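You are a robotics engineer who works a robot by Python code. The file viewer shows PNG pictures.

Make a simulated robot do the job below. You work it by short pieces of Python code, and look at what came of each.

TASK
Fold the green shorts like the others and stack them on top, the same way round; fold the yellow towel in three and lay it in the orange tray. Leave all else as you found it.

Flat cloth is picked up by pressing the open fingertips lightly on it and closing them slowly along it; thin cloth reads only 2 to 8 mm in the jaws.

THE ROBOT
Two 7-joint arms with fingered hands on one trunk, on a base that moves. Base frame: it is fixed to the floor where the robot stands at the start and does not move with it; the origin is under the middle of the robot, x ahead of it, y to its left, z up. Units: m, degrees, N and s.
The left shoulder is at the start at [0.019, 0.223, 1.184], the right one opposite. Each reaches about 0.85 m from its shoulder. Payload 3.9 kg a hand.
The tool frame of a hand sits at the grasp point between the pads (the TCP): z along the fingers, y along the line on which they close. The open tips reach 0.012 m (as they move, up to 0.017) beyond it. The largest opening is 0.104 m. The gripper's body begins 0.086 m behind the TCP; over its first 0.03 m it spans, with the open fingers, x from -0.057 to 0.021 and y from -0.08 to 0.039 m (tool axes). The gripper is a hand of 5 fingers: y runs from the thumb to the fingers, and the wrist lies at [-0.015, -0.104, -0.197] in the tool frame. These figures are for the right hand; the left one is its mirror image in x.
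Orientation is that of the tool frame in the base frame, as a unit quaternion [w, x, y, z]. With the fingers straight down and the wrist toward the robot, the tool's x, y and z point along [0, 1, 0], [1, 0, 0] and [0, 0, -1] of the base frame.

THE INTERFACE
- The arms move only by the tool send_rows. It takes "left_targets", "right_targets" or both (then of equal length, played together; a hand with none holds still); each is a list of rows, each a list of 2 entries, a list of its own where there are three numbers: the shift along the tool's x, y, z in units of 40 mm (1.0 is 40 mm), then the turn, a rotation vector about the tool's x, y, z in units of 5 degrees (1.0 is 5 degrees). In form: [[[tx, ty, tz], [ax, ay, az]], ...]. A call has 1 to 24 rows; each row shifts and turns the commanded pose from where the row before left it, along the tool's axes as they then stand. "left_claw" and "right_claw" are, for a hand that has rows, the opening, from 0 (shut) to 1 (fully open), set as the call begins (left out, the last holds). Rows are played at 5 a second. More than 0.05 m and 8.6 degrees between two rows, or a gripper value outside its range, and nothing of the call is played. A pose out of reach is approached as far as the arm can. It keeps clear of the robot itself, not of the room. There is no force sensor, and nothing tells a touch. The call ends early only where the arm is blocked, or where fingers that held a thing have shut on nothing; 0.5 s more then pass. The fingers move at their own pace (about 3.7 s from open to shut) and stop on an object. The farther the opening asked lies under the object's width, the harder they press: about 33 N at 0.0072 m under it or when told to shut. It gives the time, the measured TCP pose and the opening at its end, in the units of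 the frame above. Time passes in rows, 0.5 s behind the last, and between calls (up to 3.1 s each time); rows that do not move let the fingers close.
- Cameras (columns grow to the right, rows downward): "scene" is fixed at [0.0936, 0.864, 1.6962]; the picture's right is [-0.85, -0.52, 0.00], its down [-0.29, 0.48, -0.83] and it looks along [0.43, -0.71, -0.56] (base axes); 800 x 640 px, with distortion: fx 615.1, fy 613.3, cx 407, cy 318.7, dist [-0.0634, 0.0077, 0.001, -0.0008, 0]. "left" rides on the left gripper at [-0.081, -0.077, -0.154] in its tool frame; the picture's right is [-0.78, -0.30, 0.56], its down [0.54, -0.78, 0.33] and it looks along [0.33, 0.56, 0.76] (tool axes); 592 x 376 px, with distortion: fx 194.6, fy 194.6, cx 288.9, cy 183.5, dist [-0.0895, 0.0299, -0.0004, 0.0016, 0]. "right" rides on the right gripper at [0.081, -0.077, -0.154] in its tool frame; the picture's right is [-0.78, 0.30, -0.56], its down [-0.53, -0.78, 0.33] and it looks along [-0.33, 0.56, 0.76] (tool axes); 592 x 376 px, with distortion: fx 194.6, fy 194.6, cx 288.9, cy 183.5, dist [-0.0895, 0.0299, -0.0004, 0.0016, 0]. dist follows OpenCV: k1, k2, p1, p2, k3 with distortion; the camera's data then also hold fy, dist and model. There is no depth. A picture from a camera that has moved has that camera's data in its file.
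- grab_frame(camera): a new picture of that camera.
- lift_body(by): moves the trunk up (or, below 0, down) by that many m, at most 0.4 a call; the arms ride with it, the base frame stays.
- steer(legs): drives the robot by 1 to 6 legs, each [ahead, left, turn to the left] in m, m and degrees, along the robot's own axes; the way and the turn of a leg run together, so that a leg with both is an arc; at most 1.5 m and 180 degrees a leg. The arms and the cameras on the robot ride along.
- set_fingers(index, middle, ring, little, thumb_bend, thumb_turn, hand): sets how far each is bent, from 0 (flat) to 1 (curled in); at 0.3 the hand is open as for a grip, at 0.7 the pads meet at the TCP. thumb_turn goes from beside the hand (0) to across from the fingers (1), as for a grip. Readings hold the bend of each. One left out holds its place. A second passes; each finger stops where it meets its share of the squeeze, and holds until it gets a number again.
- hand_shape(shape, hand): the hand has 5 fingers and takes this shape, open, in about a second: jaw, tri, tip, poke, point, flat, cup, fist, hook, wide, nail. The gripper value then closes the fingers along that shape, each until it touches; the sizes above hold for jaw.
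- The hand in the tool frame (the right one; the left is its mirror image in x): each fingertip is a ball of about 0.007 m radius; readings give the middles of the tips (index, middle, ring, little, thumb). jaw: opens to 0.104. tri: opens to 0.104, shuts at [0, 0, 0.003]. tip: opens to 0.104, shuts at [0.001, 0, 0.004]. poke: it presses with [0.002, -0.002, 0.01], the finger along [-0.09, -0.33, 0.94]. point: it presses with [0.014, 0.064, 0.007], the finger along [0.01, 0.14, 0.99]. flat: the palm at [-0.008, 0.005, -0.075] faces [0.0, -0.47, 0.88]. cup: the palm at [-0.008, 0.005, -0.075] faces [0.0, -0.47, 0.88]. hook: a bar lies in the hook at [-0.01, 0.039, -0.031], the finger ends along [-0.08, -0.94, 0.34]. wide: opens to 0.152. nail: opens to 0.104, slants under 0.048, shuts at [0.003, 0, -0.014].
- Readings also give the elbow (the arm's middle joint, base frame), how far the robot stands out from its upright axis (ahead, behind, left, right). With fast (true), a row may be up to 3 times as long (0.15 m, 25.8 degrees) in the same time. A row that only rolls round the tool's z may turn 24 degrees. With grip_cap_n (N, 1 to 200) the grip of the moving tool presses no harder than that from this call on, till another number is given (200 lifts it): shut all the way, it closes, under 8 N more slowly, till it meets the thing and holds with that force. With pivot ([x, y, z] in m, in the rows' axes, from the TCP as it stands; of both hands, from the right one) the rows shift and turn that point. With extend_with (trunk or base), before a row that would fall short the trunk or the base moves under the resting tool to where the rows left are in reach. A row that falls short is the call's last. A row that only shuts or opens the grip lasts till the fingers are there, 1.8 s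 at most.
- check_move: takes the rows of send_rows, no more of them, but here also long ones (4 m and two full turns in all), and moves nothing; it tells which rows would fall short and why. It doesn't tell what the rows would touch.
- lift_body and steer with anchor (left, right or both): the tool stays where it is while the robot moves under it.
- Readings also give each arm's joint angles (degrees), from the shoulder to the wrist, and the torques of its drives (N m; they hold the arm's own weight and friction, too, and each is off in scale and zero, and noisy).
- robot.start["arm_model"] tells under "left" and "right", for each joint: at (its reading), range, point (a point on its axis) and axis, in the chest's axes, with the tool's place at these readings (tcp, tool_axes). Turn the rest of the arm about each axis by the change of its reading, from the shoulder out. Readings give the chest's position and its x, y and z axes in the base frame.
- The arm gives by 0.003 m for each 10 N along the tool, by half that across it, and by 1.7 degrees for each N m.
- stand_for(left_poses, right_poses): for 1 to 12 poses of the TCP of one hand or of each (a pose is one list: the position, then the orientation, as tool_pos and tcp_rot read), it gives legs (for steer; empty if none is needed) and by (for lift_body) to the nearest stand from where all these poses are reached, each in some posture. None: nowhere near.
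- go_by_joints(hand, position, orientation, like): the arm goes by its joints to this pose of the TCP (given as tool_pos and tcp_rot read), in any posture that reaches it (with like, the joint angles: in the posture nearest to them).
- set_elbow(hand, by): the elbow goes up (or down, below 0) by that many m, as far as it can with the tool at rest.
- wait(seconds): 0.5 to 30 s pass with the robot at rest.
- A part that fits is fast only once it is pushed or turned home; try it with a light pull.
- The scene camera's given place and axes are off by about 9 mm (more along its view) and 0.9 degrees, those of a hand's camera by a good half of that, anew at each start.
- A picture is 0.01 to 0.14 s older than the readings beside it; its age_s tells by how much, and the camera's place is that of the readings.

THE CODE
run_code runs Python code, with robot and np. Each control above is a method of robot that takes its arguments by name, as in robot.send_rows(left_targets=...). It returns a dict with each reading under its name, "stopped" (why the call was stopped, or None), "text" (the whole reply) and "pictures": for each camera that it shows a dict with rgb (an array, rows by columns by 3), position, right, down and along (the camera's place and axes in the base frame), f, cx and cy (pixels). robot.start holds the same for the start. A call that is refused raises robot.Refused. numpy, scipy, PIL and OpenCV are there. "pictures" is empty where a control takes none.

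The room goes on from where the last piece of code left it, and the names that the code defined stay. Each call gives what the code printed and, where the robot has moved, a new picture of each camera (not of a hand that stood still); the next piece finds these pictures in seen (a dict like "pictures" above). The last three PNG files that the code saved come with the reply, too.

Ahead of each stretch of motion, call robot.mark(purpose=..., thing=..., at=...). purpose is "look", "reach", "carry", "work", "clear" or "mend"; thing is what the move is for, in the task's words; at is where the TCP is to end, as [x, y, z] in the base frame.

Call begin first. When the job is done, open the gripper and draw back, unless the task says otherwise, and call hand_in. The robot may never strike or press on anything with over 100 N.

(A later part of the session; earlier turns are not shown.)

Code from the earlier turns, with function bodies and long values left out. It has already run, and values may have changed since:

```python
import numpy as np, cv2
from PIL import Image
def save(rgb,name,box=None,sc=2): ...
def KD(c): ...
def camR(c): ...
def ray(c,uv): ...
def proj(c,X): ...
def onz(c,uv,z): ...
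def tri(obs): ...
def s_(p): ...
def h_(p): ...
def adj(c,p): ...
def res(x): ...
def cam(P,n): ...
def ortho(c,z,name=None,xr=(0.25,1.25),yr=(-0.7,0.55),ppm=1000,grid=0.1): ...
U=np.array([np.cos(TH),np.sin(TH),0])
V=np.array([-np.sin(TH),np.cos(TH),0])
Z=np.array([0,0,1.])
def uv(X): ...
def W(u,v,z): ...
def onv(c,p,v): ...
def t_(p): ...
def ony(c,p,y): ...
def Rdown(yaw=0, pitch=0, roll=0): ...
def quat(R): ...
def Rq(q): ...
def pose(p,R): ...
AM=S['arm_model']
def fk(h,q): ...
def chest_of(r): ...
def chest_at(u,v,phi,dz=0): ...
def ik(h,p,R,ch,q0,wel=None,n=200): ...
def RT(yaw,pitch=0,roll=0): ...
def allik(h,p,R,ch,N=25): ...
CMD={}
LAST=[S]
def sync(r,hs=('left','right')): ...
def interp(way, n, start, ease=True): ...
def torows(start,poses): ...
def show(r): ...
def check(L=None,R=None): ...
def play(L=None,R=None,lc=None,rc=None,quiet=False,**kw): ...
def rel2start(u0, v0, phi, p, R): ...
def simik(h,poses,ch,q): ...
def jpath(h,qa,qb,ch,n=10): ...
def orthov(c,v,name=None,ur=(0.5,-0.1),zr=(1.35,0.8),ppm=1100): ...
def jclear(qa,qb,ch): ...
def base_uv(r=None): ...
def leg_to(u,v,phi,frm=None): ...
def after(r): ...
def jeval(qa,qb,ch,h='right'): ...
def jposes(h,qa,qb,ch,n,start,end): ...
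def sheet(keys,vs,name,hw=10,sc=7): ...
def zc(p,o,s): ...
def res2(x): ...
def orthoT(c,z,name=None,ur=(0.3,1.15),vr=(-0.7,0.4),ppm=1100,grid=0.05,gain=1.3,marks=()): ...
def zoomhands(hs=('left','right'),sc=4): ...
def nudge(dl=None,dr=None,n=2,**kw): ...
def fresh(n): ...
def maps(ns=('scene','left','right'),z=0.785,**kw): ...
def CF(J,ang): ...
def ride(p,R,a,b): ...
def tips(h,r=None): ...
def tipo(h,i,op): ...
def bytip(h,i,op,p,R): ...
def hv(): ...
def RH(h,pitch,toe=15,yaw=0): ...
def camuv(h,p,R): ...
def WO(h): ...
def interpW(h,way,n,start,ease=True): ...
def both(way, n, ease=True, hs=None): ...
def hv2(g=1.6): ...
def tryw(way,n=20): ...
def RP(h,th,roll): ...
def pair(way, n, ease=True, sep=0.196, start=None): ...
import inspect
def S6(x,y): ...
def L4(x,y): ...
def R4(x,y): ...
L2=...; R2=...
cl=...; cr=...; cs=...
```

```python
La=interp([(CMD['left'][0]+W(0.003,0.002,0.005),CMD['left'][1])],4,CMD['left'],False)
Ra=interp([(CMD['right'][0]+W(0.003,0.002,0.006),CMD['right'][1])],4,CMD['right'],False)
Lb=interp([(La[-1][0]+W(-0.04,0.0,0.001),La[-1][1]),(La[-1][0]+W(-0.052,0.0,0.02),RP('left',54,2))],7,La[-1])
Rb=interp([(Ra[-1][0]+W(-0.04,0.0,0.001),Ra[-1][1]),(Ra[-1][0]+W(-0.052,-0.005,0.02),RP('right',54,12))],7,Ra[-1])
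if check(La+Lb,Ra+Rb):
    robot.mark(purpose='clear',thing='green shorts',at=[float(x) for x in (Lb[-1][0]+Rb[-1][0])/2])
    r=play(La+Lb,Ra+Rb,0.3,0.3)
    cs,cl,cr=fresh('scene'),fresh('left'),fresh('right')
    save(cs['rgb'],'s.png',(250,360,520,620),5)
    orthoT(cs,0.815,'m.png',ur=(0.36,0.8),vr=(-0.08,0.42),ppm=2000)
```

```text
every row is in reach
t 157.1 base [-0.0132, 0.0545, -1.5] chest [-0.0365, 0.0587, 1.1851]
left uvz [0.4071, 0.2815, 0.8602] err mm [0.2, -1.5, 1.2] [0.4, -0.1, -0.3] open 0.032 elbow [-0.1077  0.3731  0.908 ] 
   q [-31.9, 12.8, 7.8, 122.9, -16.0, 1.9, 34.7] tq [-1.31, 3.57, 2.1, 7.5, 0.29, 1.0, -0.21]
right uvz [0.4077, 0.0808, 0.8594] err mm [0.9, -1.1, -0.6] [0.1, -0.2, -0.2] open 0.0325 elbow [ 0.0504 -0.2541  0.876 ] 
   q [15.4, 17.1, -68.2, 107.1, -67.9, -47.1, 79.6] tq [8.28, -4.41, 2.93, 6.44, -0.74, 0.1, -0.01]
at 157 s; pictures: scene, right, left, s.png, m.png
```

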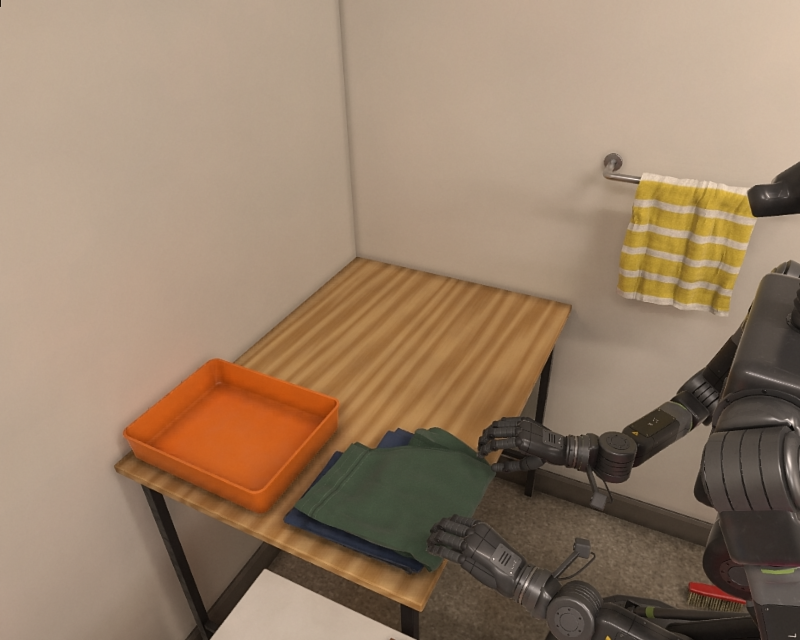

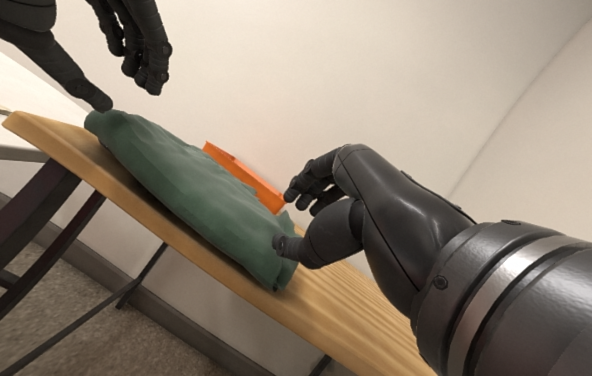

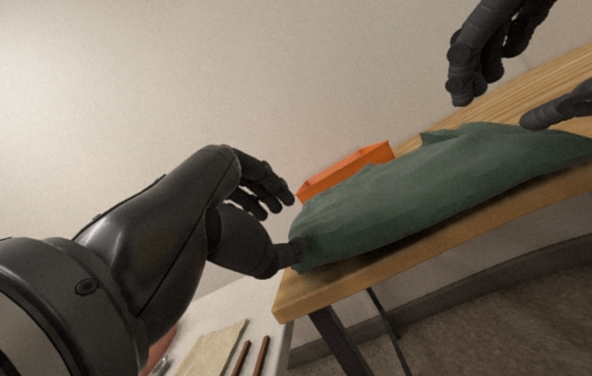

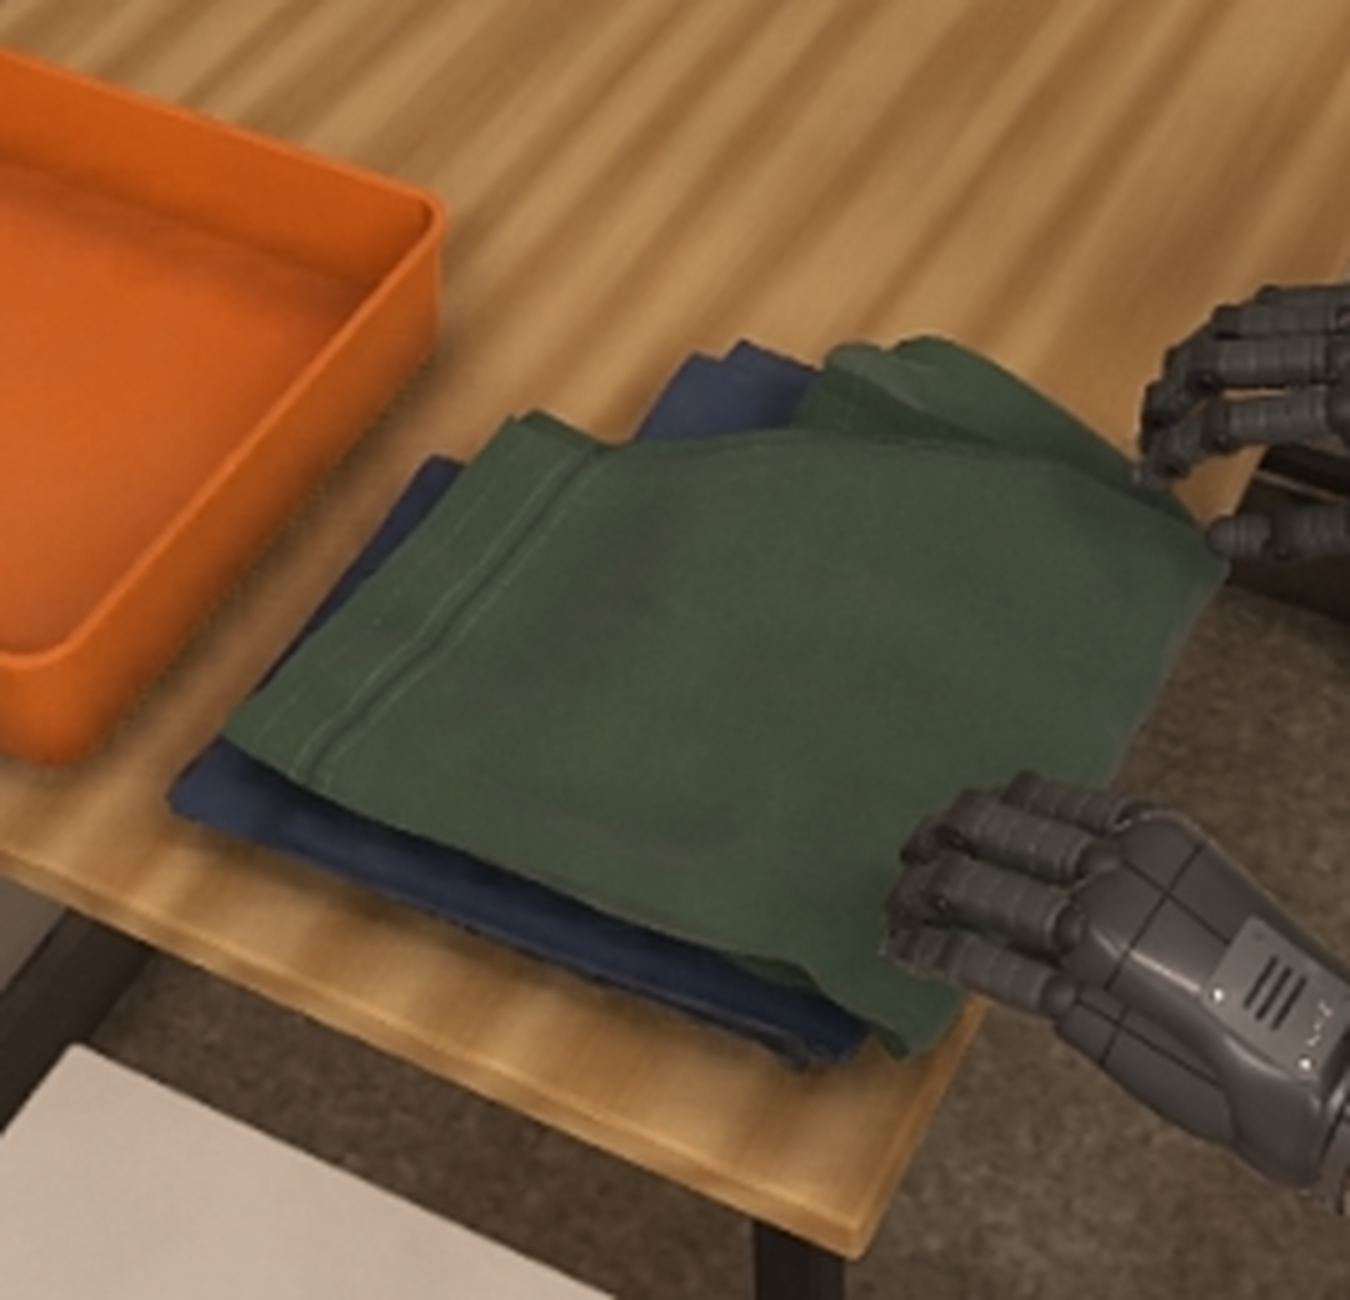

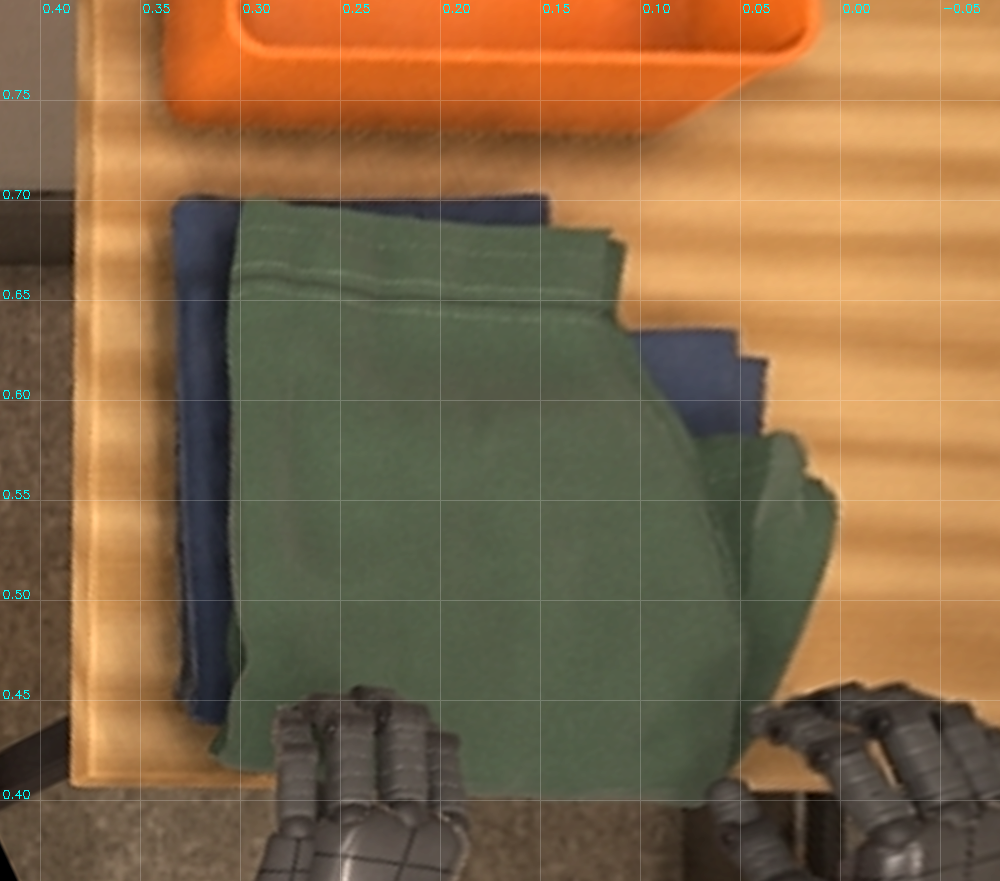

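```python
save(cl['rgb'],'l.png',(250,90,592,330),4)
save(cr['rgb'],'r.png',(50,80,340,310),4)
save(cs['rgb'],'s.png',(380,405,510,490),10)
print(tips('left')); print(tips('right'))
```

```text
[[0.4223 0.2745 0.8771]
 [0.4261 0.2906 0.8752]
 [0.425  0.3077 0.8769]
 [0.4192 0.3249 0.8854]
 [0.3959 0.2825 0.8381]]
[[0.4217 0.0924 0.8755]
 [0.4259 0.0756 0.8762]
 [0.4282 0.0588 0.8802]
 [0.4223 0.0433 0.8892]
 [0.3968 0.0768 0.8378]]
at 157 s; pictures: l.png, r.png, s.png
```

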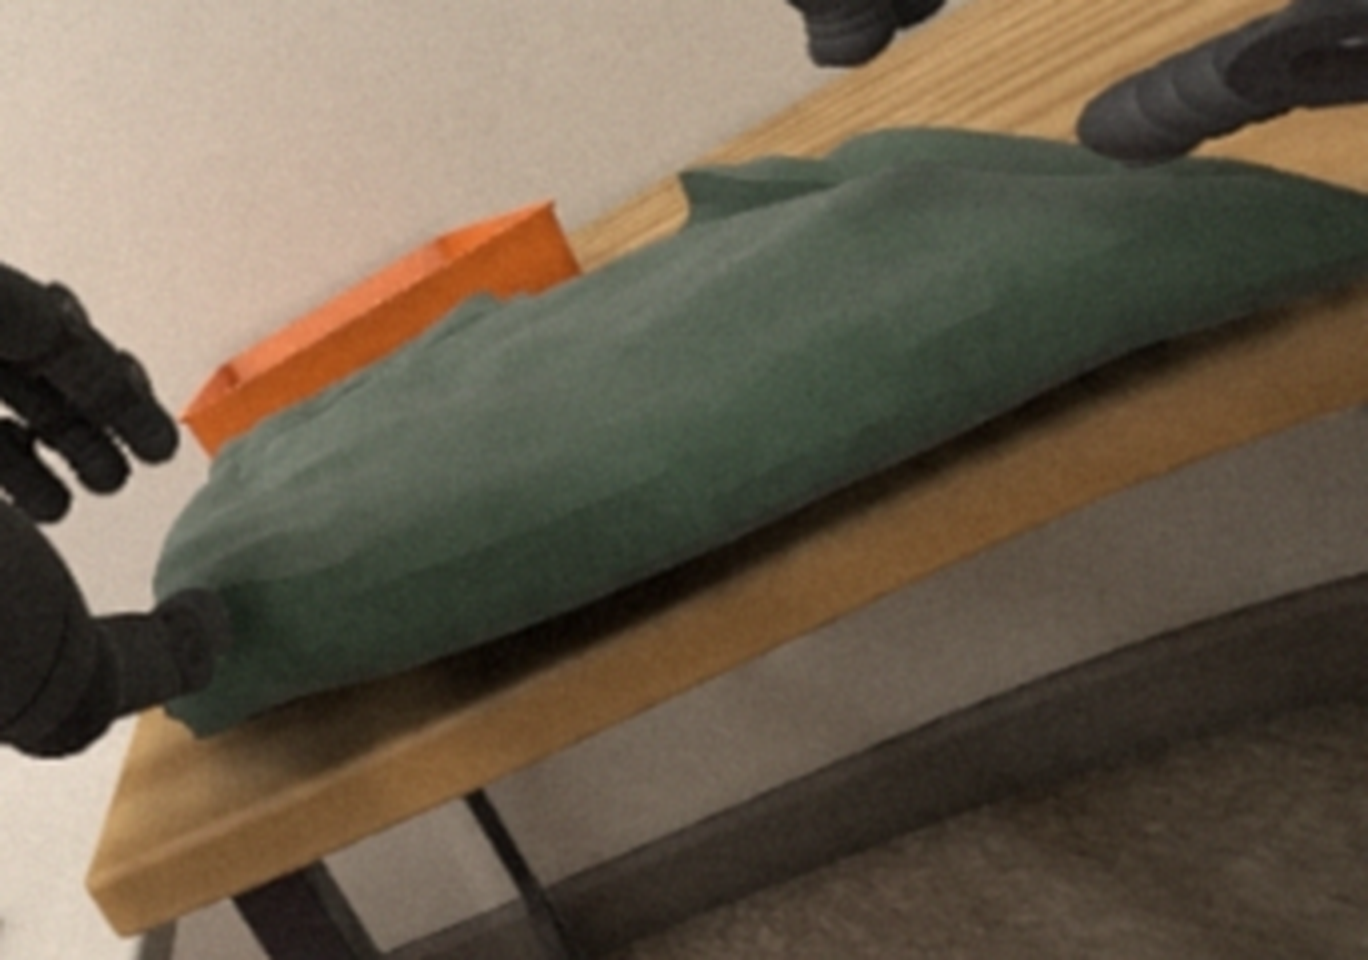

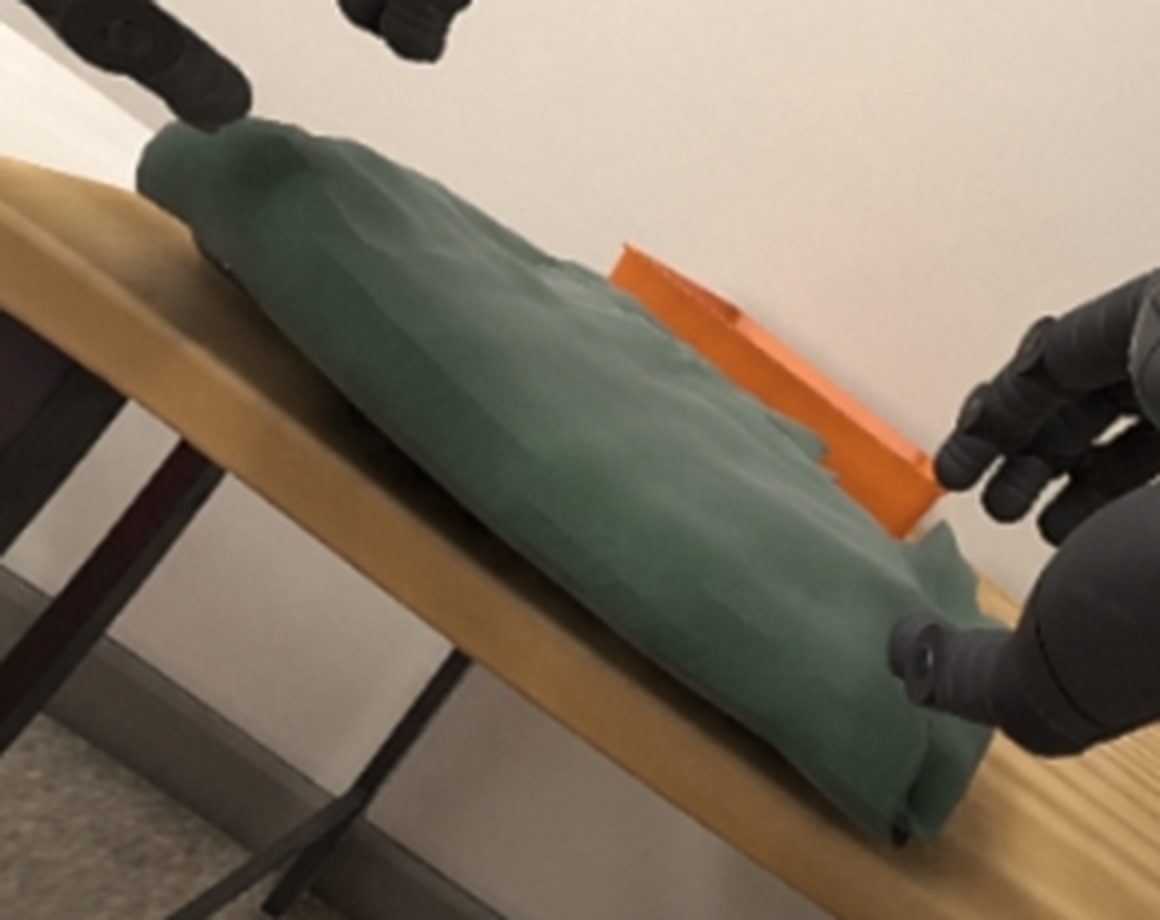

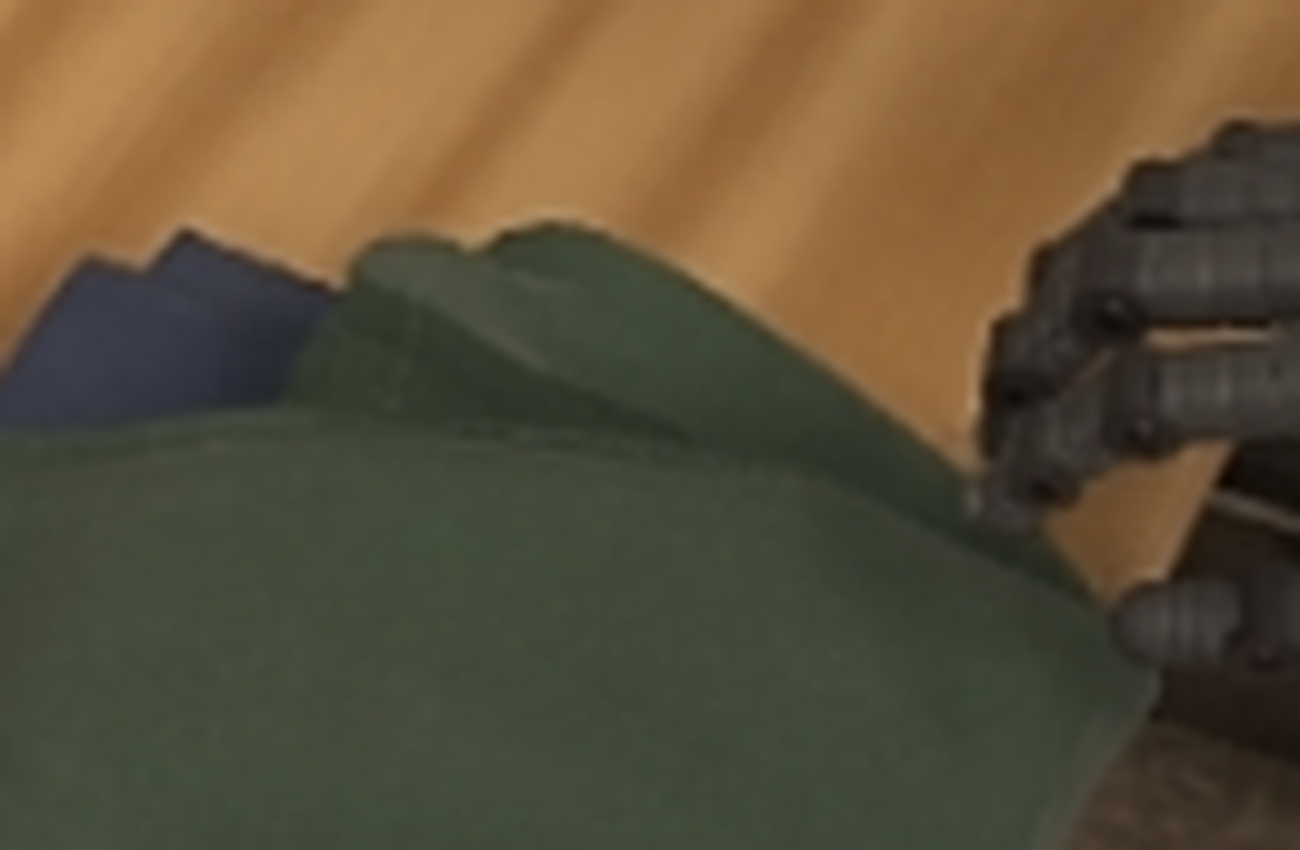

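```python
import time; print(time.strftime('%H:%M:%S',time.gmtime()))
def orthou(c,u,name,vr=(-0.05,0.4),zr=(0.74,0.9),ppm=2800,gain=1.6,grid=0.02):
    zs=np.arange(zr[1],zr[0],-1/ppm); vv=np.arange(vr[1],vr[0],-1/ppm)
    Y,Zz=np.meshgrid(vv,zs); Wd=u*U+Y.ravel()[:,None]*V+Zz.ravel()[:,None]*Z
    p=proj(c,Wd); q=(Wd-c['position'])@camR(c).T
    p[(q[:,2]<0.02)|(np.hypot(q[:,0],q[:,1])/np.maximum(q[:,2],1e-6)>2.3)]=-10
    im=cv2.remap(np.asarray(c['rgb']).astype(np.uint8),p[:,0].reshape(Y.shape).astype(np.float32),p[:,1].reshape(Y.shape).astype(np.float32),cv2.INTER_CUBIC)
    im=np.ascontiguousarray(np.clip(im*gain,0,255).astype(np.uint8)); ov=im.copy(); tx=[]
    for g in np.arange(np.ceil(zr[0]/grid)*grid,zr[1],grid):
        r=int(round((zr[1]-g)*ppm)); cv2.line(ov,(0,r),(im.shape[1],r),(255,255,255),1); tx.append(('%.2f'%g,(2,r-2)))
    for g in np.arange(np.ceil(vr[0]/grid)*grid,vr[1],grid):
        r=int(round((vr[1]-g)*ppm)); cv2.line(ov,(r,0),(r,im.shape[0]),(255,255,255),1); tx.append(('%.2f'%g,(r+2,12)))
    im=cv2.addWeighted(im,0.8,ov,0.2,0)
    for t,o in tx: cv2.putText(im,t,o,0,0.4,(0,255,255),1)
    if name: Image.fromarray(im).save(name)
    return im
a=orthou(cl,0.412,None); b=orthou(cr,0.412,None); Image.fromarray(np.vstack([a,b])).save('f.png')
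print(uv(cl['position']),uv(cr['position']))
X,e=tri([(cl,(250+200/4,90+738/4)),(cs,(250+900/5,360+1058/5))]); print('fold left end',uv(X),e)
for op in (0.03,0.04,0.05):
    for h in ('left','right'):
        print(op,h,[uv(bytip(h,4,op,W(0.422,0.29 if h=='left' else 0.08,0.79),RP(h,62,0)))] )
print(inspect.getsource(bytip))
```

```text
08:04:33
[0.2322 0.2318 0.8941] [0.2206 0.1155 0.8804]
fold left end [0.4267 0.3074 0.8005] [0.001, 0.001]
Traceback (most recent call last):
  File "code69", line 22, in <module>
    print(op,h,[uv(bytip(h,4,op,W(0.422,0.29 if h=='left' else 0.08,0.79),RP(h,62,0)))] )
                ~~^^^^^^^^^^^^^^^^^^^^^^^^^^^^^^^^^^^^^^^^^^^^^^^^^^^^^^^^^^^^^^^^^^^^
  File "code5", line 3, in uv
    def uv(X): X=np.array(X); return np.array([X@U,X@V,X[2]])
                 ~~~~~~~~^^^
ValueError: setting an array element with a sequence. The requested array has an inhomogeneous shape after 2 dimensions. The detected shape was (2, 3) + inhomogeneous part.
at 157 s; pictures: f.png
```

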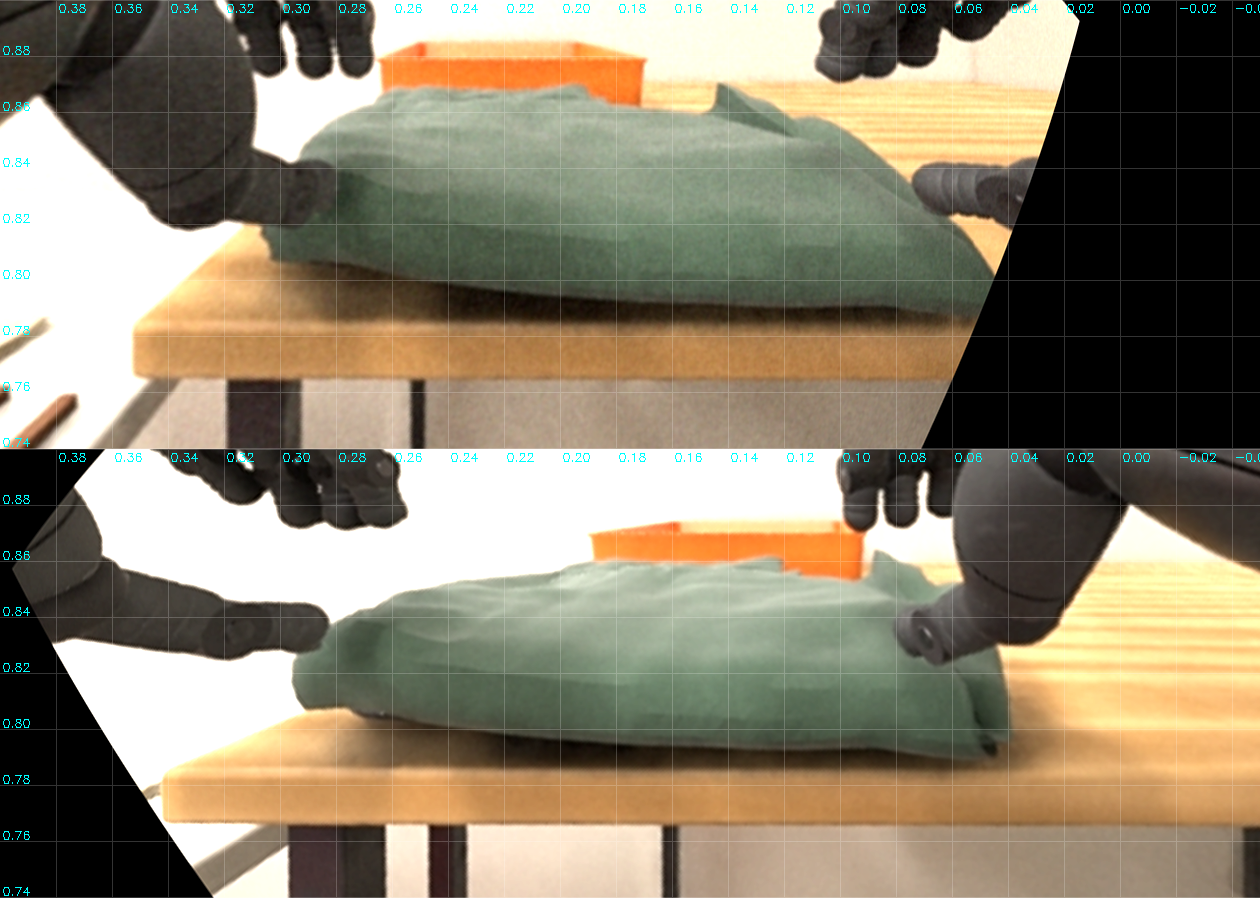

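```python
ch=chest_of(LAST[0]); qR=LAST[0]['right_joint angles']; qL=LAST[0]['left_joint angles']
print(np.array(AM['right']['range']).T); print(np.array(AM['left']['range']).T)
Rr=interp([(W(0.43,0.04,0.90),RT(15,42)),(W(0.53,-0.02,0.90),RT(55,22))],14,CMD['right'])
Lr=interp([(W(0.41,0.285,0.91),RP('left',48,2)),(W(0.45,0.30,1.02),RP('left',22,0))],14,CMD['left'])
q=simik('right',Rr,ch,qR); simik('left',Lr,ch,qL)
R3=interp([(W(0.55,0.0,0.80),RT(75,35))],6,Rr[-1]); simik('right',R3,ch,q)
check(Lr,Rr)
print(uv(RT(55,22)[:,1]),uv(RT(55,22)[:,2]))
```

```text
[[ -66.  -23. -147.    2. -164. -115. -172.]
 [ 170.  147.  147.  144.  164.  115.  172.]]
[[ -66.  -23. -147.    2. -164. -115. -172.]
 [ 170.  147.  147.  144.  164.  115.  172.]]
right 0 [ 17.  19. -67. 111. -59. -48.  74.] 0.0 0.0 elbow [ 0.0572 -0.2609  0.882 ] wrist [0.2031 0.0034 0.9087]
right 3 [ 27.  24. -65. 119. -29. -56.  61.] 0.0 0.0 elbow [ 0.1006 -0.2961  0.9113] wrist [ 0.2356 -0.0332  0.9785]
right 6 [ 42.  33. -68. 115.  -2. -43.  54.] 0.0 0.0 elbow [ 0.1459 -0.3492  0.9735] wrist [ 0.2974 -0.0883  1.0021]
right 9 [ 64.  38. -84. 103.  29. -24.  41.] 0.0 0.0 elbow [ 0.1932 -0.3784  1.0629] wrist [ 0.3686 -0.1343  1.0245]
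right 12 [  96.   30. -124.   90.   53.    3.   41.] 0.0 0.0 elbow [ 0.249  -0.348   1.1984] wrist [ 0.4293 -0.1627  1.0403]
right 13 [ 102.   25. -133.   87.   52.   11.   47.] 0.0 0.0 elbow [ 0.2601 -0.3264  1.2253] wrist [ 0.4443 -0.1685  1.0438]
left 0 [-32.  14.   7. 125. -15.  -2.  35.] 0.0 0.0 elbow [-0.1064  0.3844  0.9095] wrist [0.1926 0.336  0.9013]
left 3 [-31.  23.   7. 135. -10. -18.  38.] 0.0 0.0 elbow [-0.0881  0.4281  0.9206] wrist [0.1984 0.3376 0.9597]
left 6 [-24.  35.   9. 141.   3. -40.  40.] 2.0 0.3 elbow [-0.0303  0.481   0.9341] wrist [0.223  0.3427 1.0267]
left 9 [ -3.  20.  19. 141.  28. -71.  12.] 9.4 1.6 elbow [0.0521 0.3946 0.8766] wrist [0.2601 0.3537 1.0931]
left 12 [  26.  -10.   33.  141.   13. -105.  -19.] 1.2 0.3 elbow [0.1798 0.2117 0.8949] wrist [0.2766 0.3493 1.1469]
left 13 [  28.   -9.   32.  140.   12. -108.  -18.] 0.0 0.0 elbow [0.1933 0.2167 0.9006] wrist [0.2814 0.3491 1.1586]
right 0 [ 100.   24. -134.   83.   50.   16.   47.] 0.0 0.0 elbow [ 0.2648 -0.3206  1.2136] wrist [ 0.4519 -0.1733  1.0261]
right 3 [  87.   16. -137.   60.   44.   40.   49.] 0.0 0.0 elbow [ 0.2822 -0.2811  1.1456] wrist [ 0.4903 -0.1904  0.9448]
right 5 [  78.    9. -138.   40.   41.   55.   52.] 0.0 0.0 elbow [ 0.2834 -0.2437  1.0936] wrist [ 0.5131 -0.1959  0.9017]
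every row is in reach
[0.5318 0.7595 0.3746] [ 0.2149  0.3069 -0.9272]
at 157 s; pictures: scene
```

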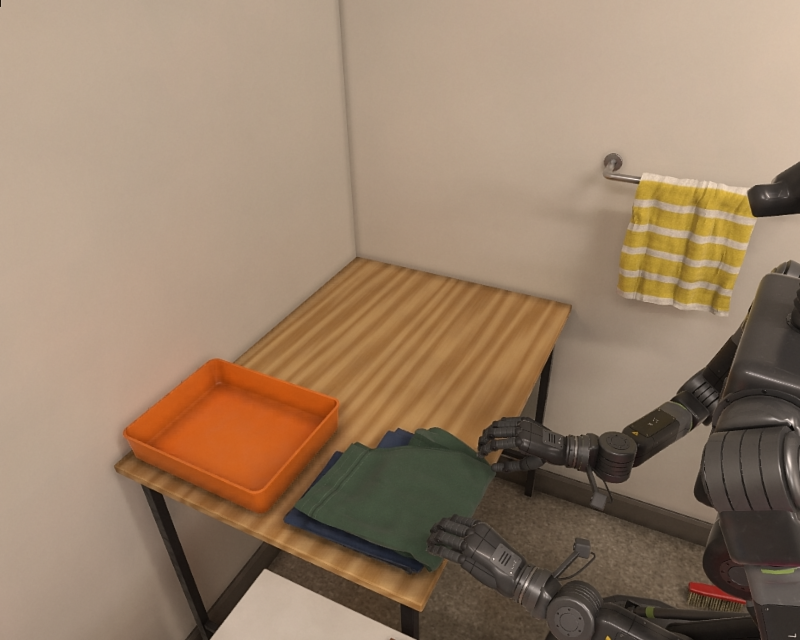

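```python
Rr=interp([(W(0.43,0.04,0.895),RT(12,44)),(W(0.515,-0.025,0.885),RT(38,34))],12,CMD['right'])
Lr=interp([(W(0.42,0.288,0.91),RP('left',50,2)),(W(0.49,0.31,0.98),RP('left',40,0))],12,CMD['left'])
q=simik('right',Rr,ch,qR); simik('left',Lr,ch,qL)
R3=interp([(W(0.54,0.005,0.805),RT(45,38))],6,Rr[-1]); simik('right',R3,ch,q)
if check(Lr,Rr):
    robot.mark(purpose='mend',thing='green shorts',at=[float(x) for x in W(0.54,0.005,0.805)])
    r=play(Lr,Rr,None,0.45)
    cs,cl,cr=fresh('scene'),fresh('left'),fresh('right')
    save(cl['rgb'],'l.png',None,2.5); save(cr['rgb'],'r.png',(100,60,400,330),4)
    orthoT(cl,0.815,'m.png',ur=(0.36,0.8),vr=(-0.08,0.42),ppm=2000)
```

```text
right 0 [ 16.  18. -67. 110. -61. -48.  76.] 0.0 0.0 elbow [ 0.0543 -0.2576  0.8802] wrist [0.2016 0.0061 0.9046]
right 3 [ 23.  21. -64. 118. -38. -56.  64.] 0.0 0.0 elbow [ 0.0841 -0.2785  0.8968] wrist [ 0.2261 -0.0195  0.9645]
right 6 [ 34.  31. -64. 114. -16. -43.  60.] 0.0 0.0 elbow [ 0.1199 -0.3364  0.9455] wrist [ 0.2829 -0.0827  0.976 ]
right 9 [ 49.  38. -72. 106.   3. -27.  56.] 0.0 0.0 elbow [ 0.1539 -0.3734  1.0051] wrist [ 0.3404 -0.1353  0.9859]
right 11 [ 58.  39. -81. 100.  12. -18.  53.] 0.0 0.0 elbow [ 0.173  -0.3836  1.0406] wrist [ 0.3691 -0.1581  0.9902]
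left 0 [-32.  14.   8. 125. -15.  -1.  35.] 0.0 0.0 elbow [-0.1054  0.3823  0.9082] wrist [0.1939 0.3365 0.8982]
left 3 [-30.  21.   7. 131. -11. -13.  38.] 0.0 0.0 elbow [-0.0862  0.4184  0.9145] wrist [0.2049 0.34   0.945 ]
left 6 [-23.  31.   7. 135.  -3. -29.  40.] 0.0 0.0 elbow [-0.0328  0.4627  0.9212] wrist [0.2376 0.3478 0.9954]
left 9 [-14.  40.   7. 134.   6. -40.  42.] 0.0 0.0 elbow [0.0222 0.4947 0.9363] wrist [0.2709 0.3554 1.0393]
left 11 [ -9.  43.   6. 133.  11. -45.  43.] 0.0 0.0 elbow [0.0475 0.5065 0.9464] wrist [0.2868 0.359  1.0596]
right 0 [ 57.  38. -80.  98.  11. -15.  53.] 0.0 0.0 elbow [ 0.1741 -0.3783  1.0341] wrist [ 0.3736 -0.1571  0.9783]
right 3 [ 53.  32. -80.  85.   8.  -4.  51.] 0.0 0.0 elbow [ 0.1803 -0.3499  1.0067] wrist [ 0.3949 -0.1525  0.9244]
right 5 [ 51.  29. -79.  78.   7.   3.  49.] 0.0 0.0 elbow [ 0.1849 -0.3318  0.9941] wrist [ 0.4065 -0.1497  0.8962]
every row is in reach
t 160.7 base [-0.0132, 0.0545, -1.5] chest [-0.035, 0.0585, 1.1857]
left uvz [0.4892, 0.3077, 0.9803] err mm [-0.5, -2.4, 0.3] [0.1, 0.1, -0.1] open 0.032 elbow [0.0485 0.5118 0.956 ] 
   q [-9.6, 45.1, 5.8, 133.7, 9.8, -44.8, 45.6] tq [4.0, 8.34, 5.09, 5.18, -0.33, 0.78, -0.2]
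right uvz [0.515, -0.0267, 0.8848] err mm [0.2, -1.7, -0.2] [-0.2, -0.1, -0.1] open 0.0445 elbow [ 0.1708 -0.3851  1.033 ] 
   q [56.2, 39.2, -78.3, 100.6, 14.8, -19.1, 49.4] tq [15.52, 1.45, 6.02, 3.41, -0.16, 0.74, 0.04]
at 161 s; pictures: scene, right, left, l.png, r.png, m.png
```

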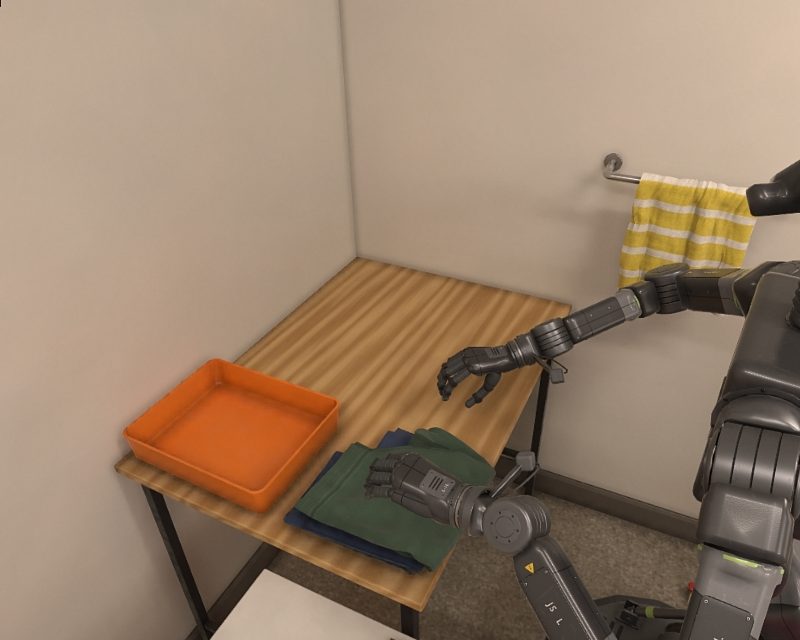

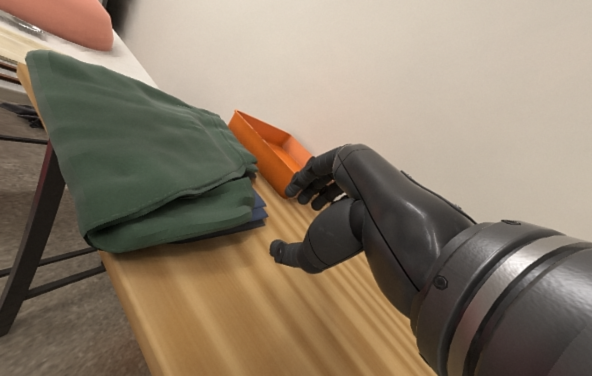

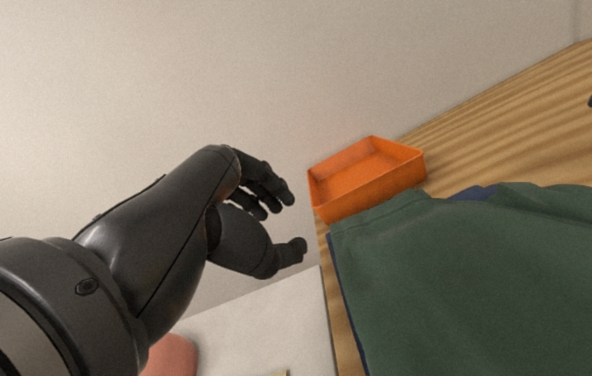

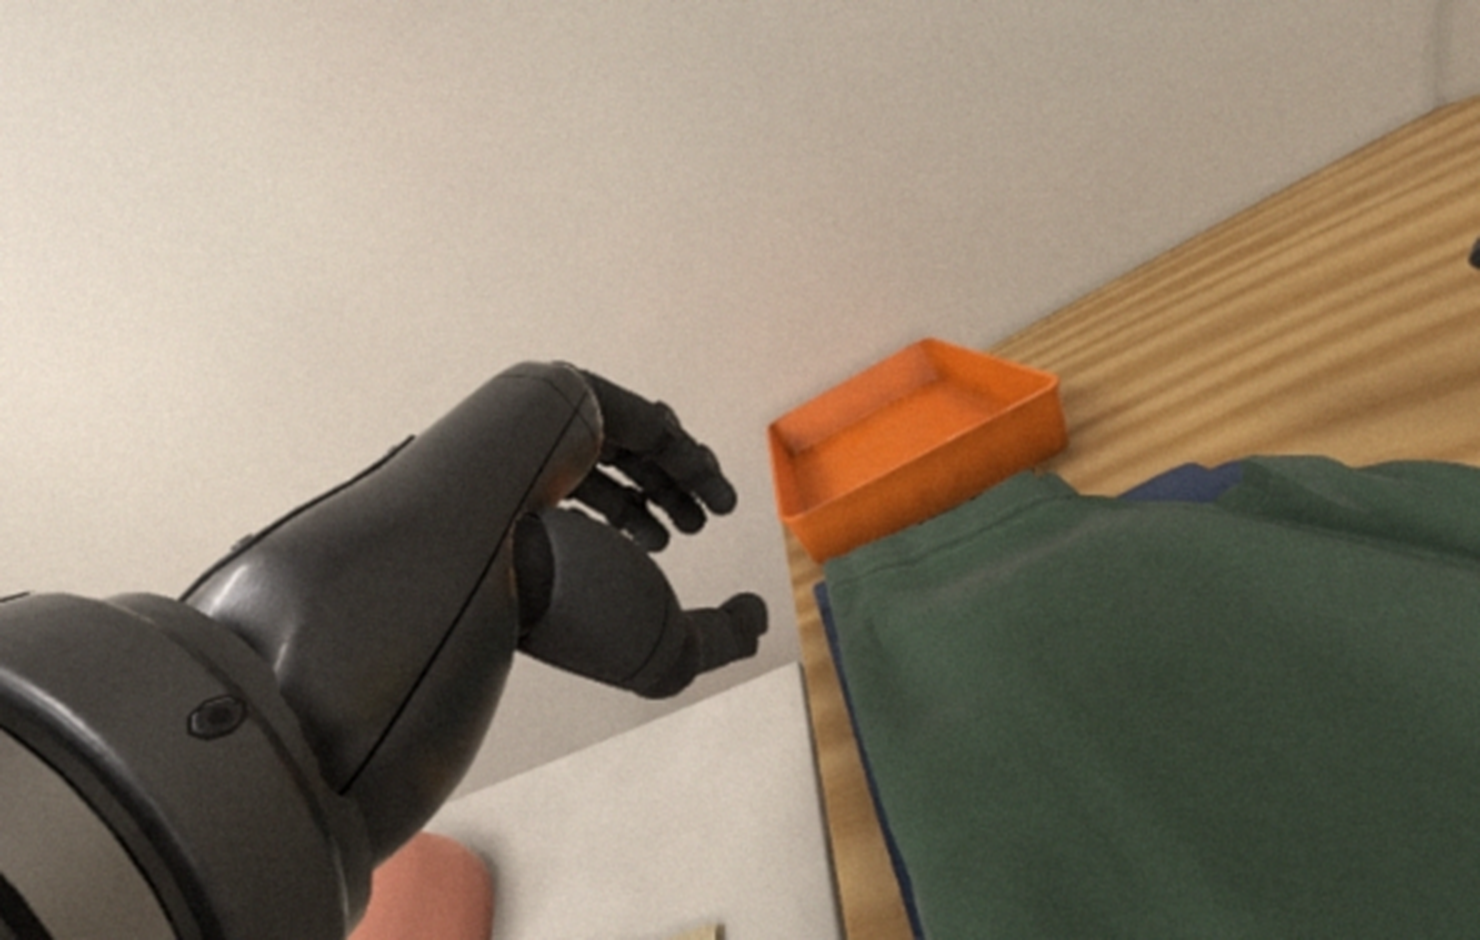

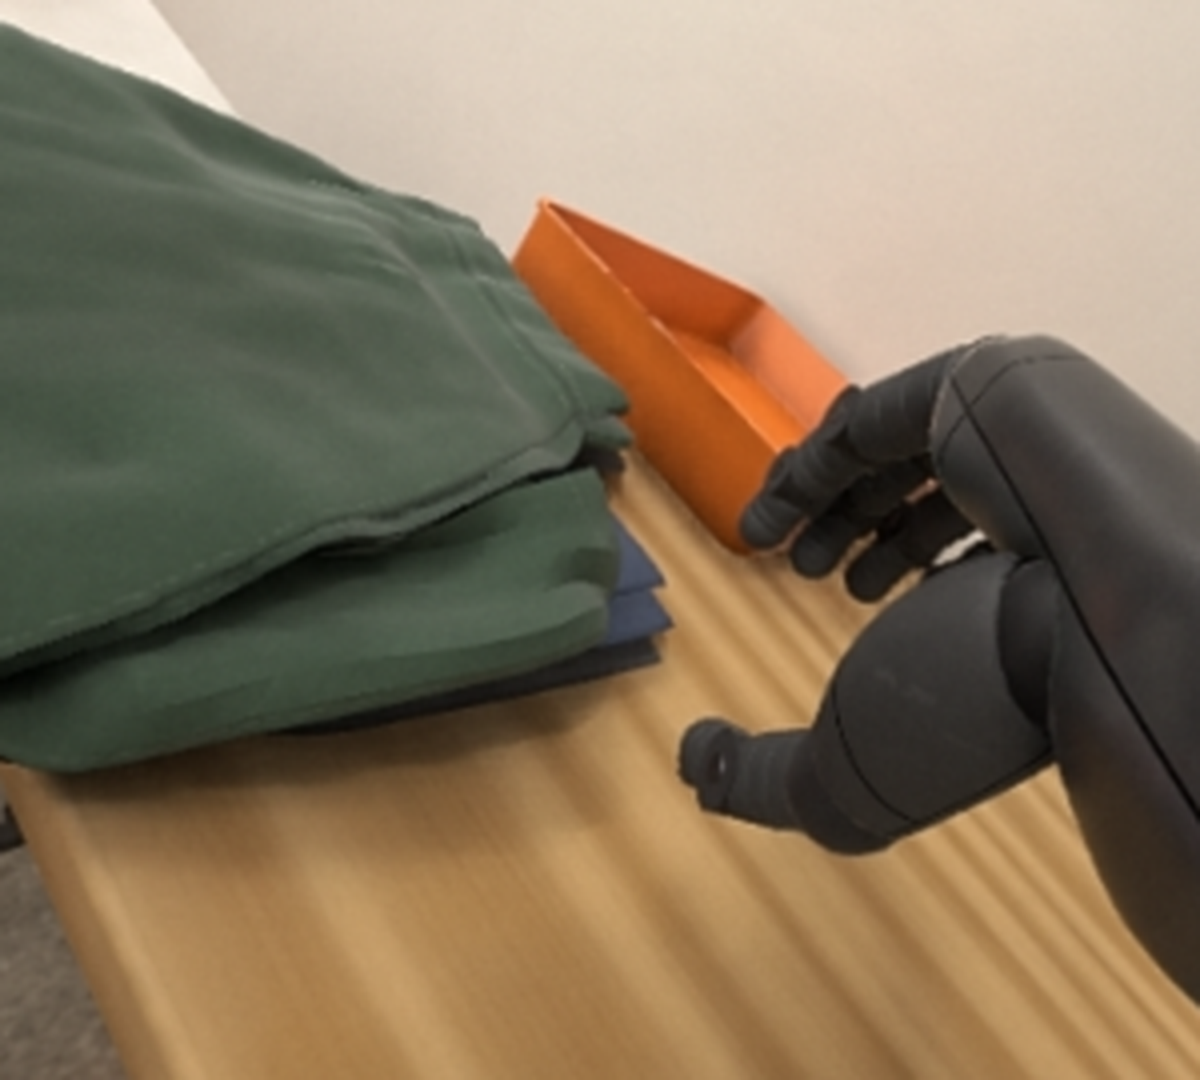

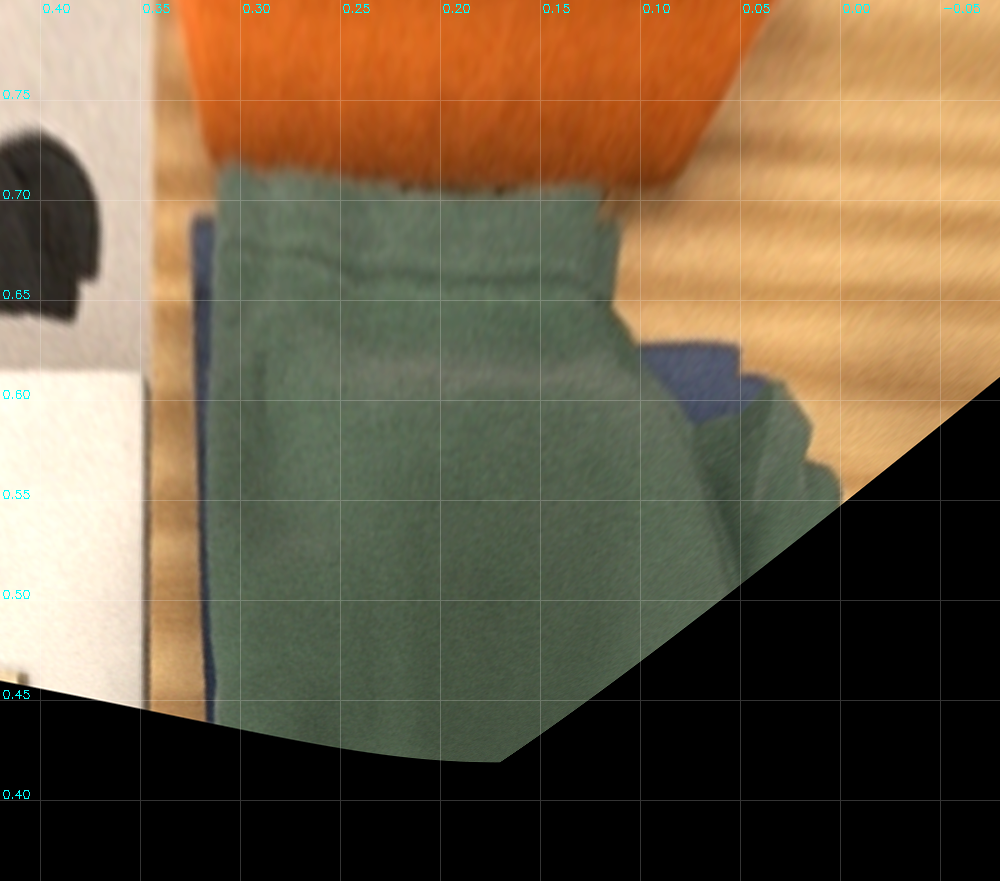

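```python
im=np.clip(cr['rgb'].astype(float)*1.9,0,255)
save(im,'r.png',(150,160,285,260),10)
im=np.clip(cl['rgb'].astype(float)*1.9,0,255)
save(im,'l.png',(430,160,592,240),8)
orthoT(cr,0.81,'m.png',ur=(0.38,0.72),vr=(-0.08,0.2),ppm=3000,gain=1.7,grid=0.02)
print(uv(cr['position']),uv(cl['position']))
```

```text
[ 0.3457 -0.0558  0.9707] [0.3301 0.2553 1.0587]
at 161 s; pictures: r.png, l.png, m.png
```

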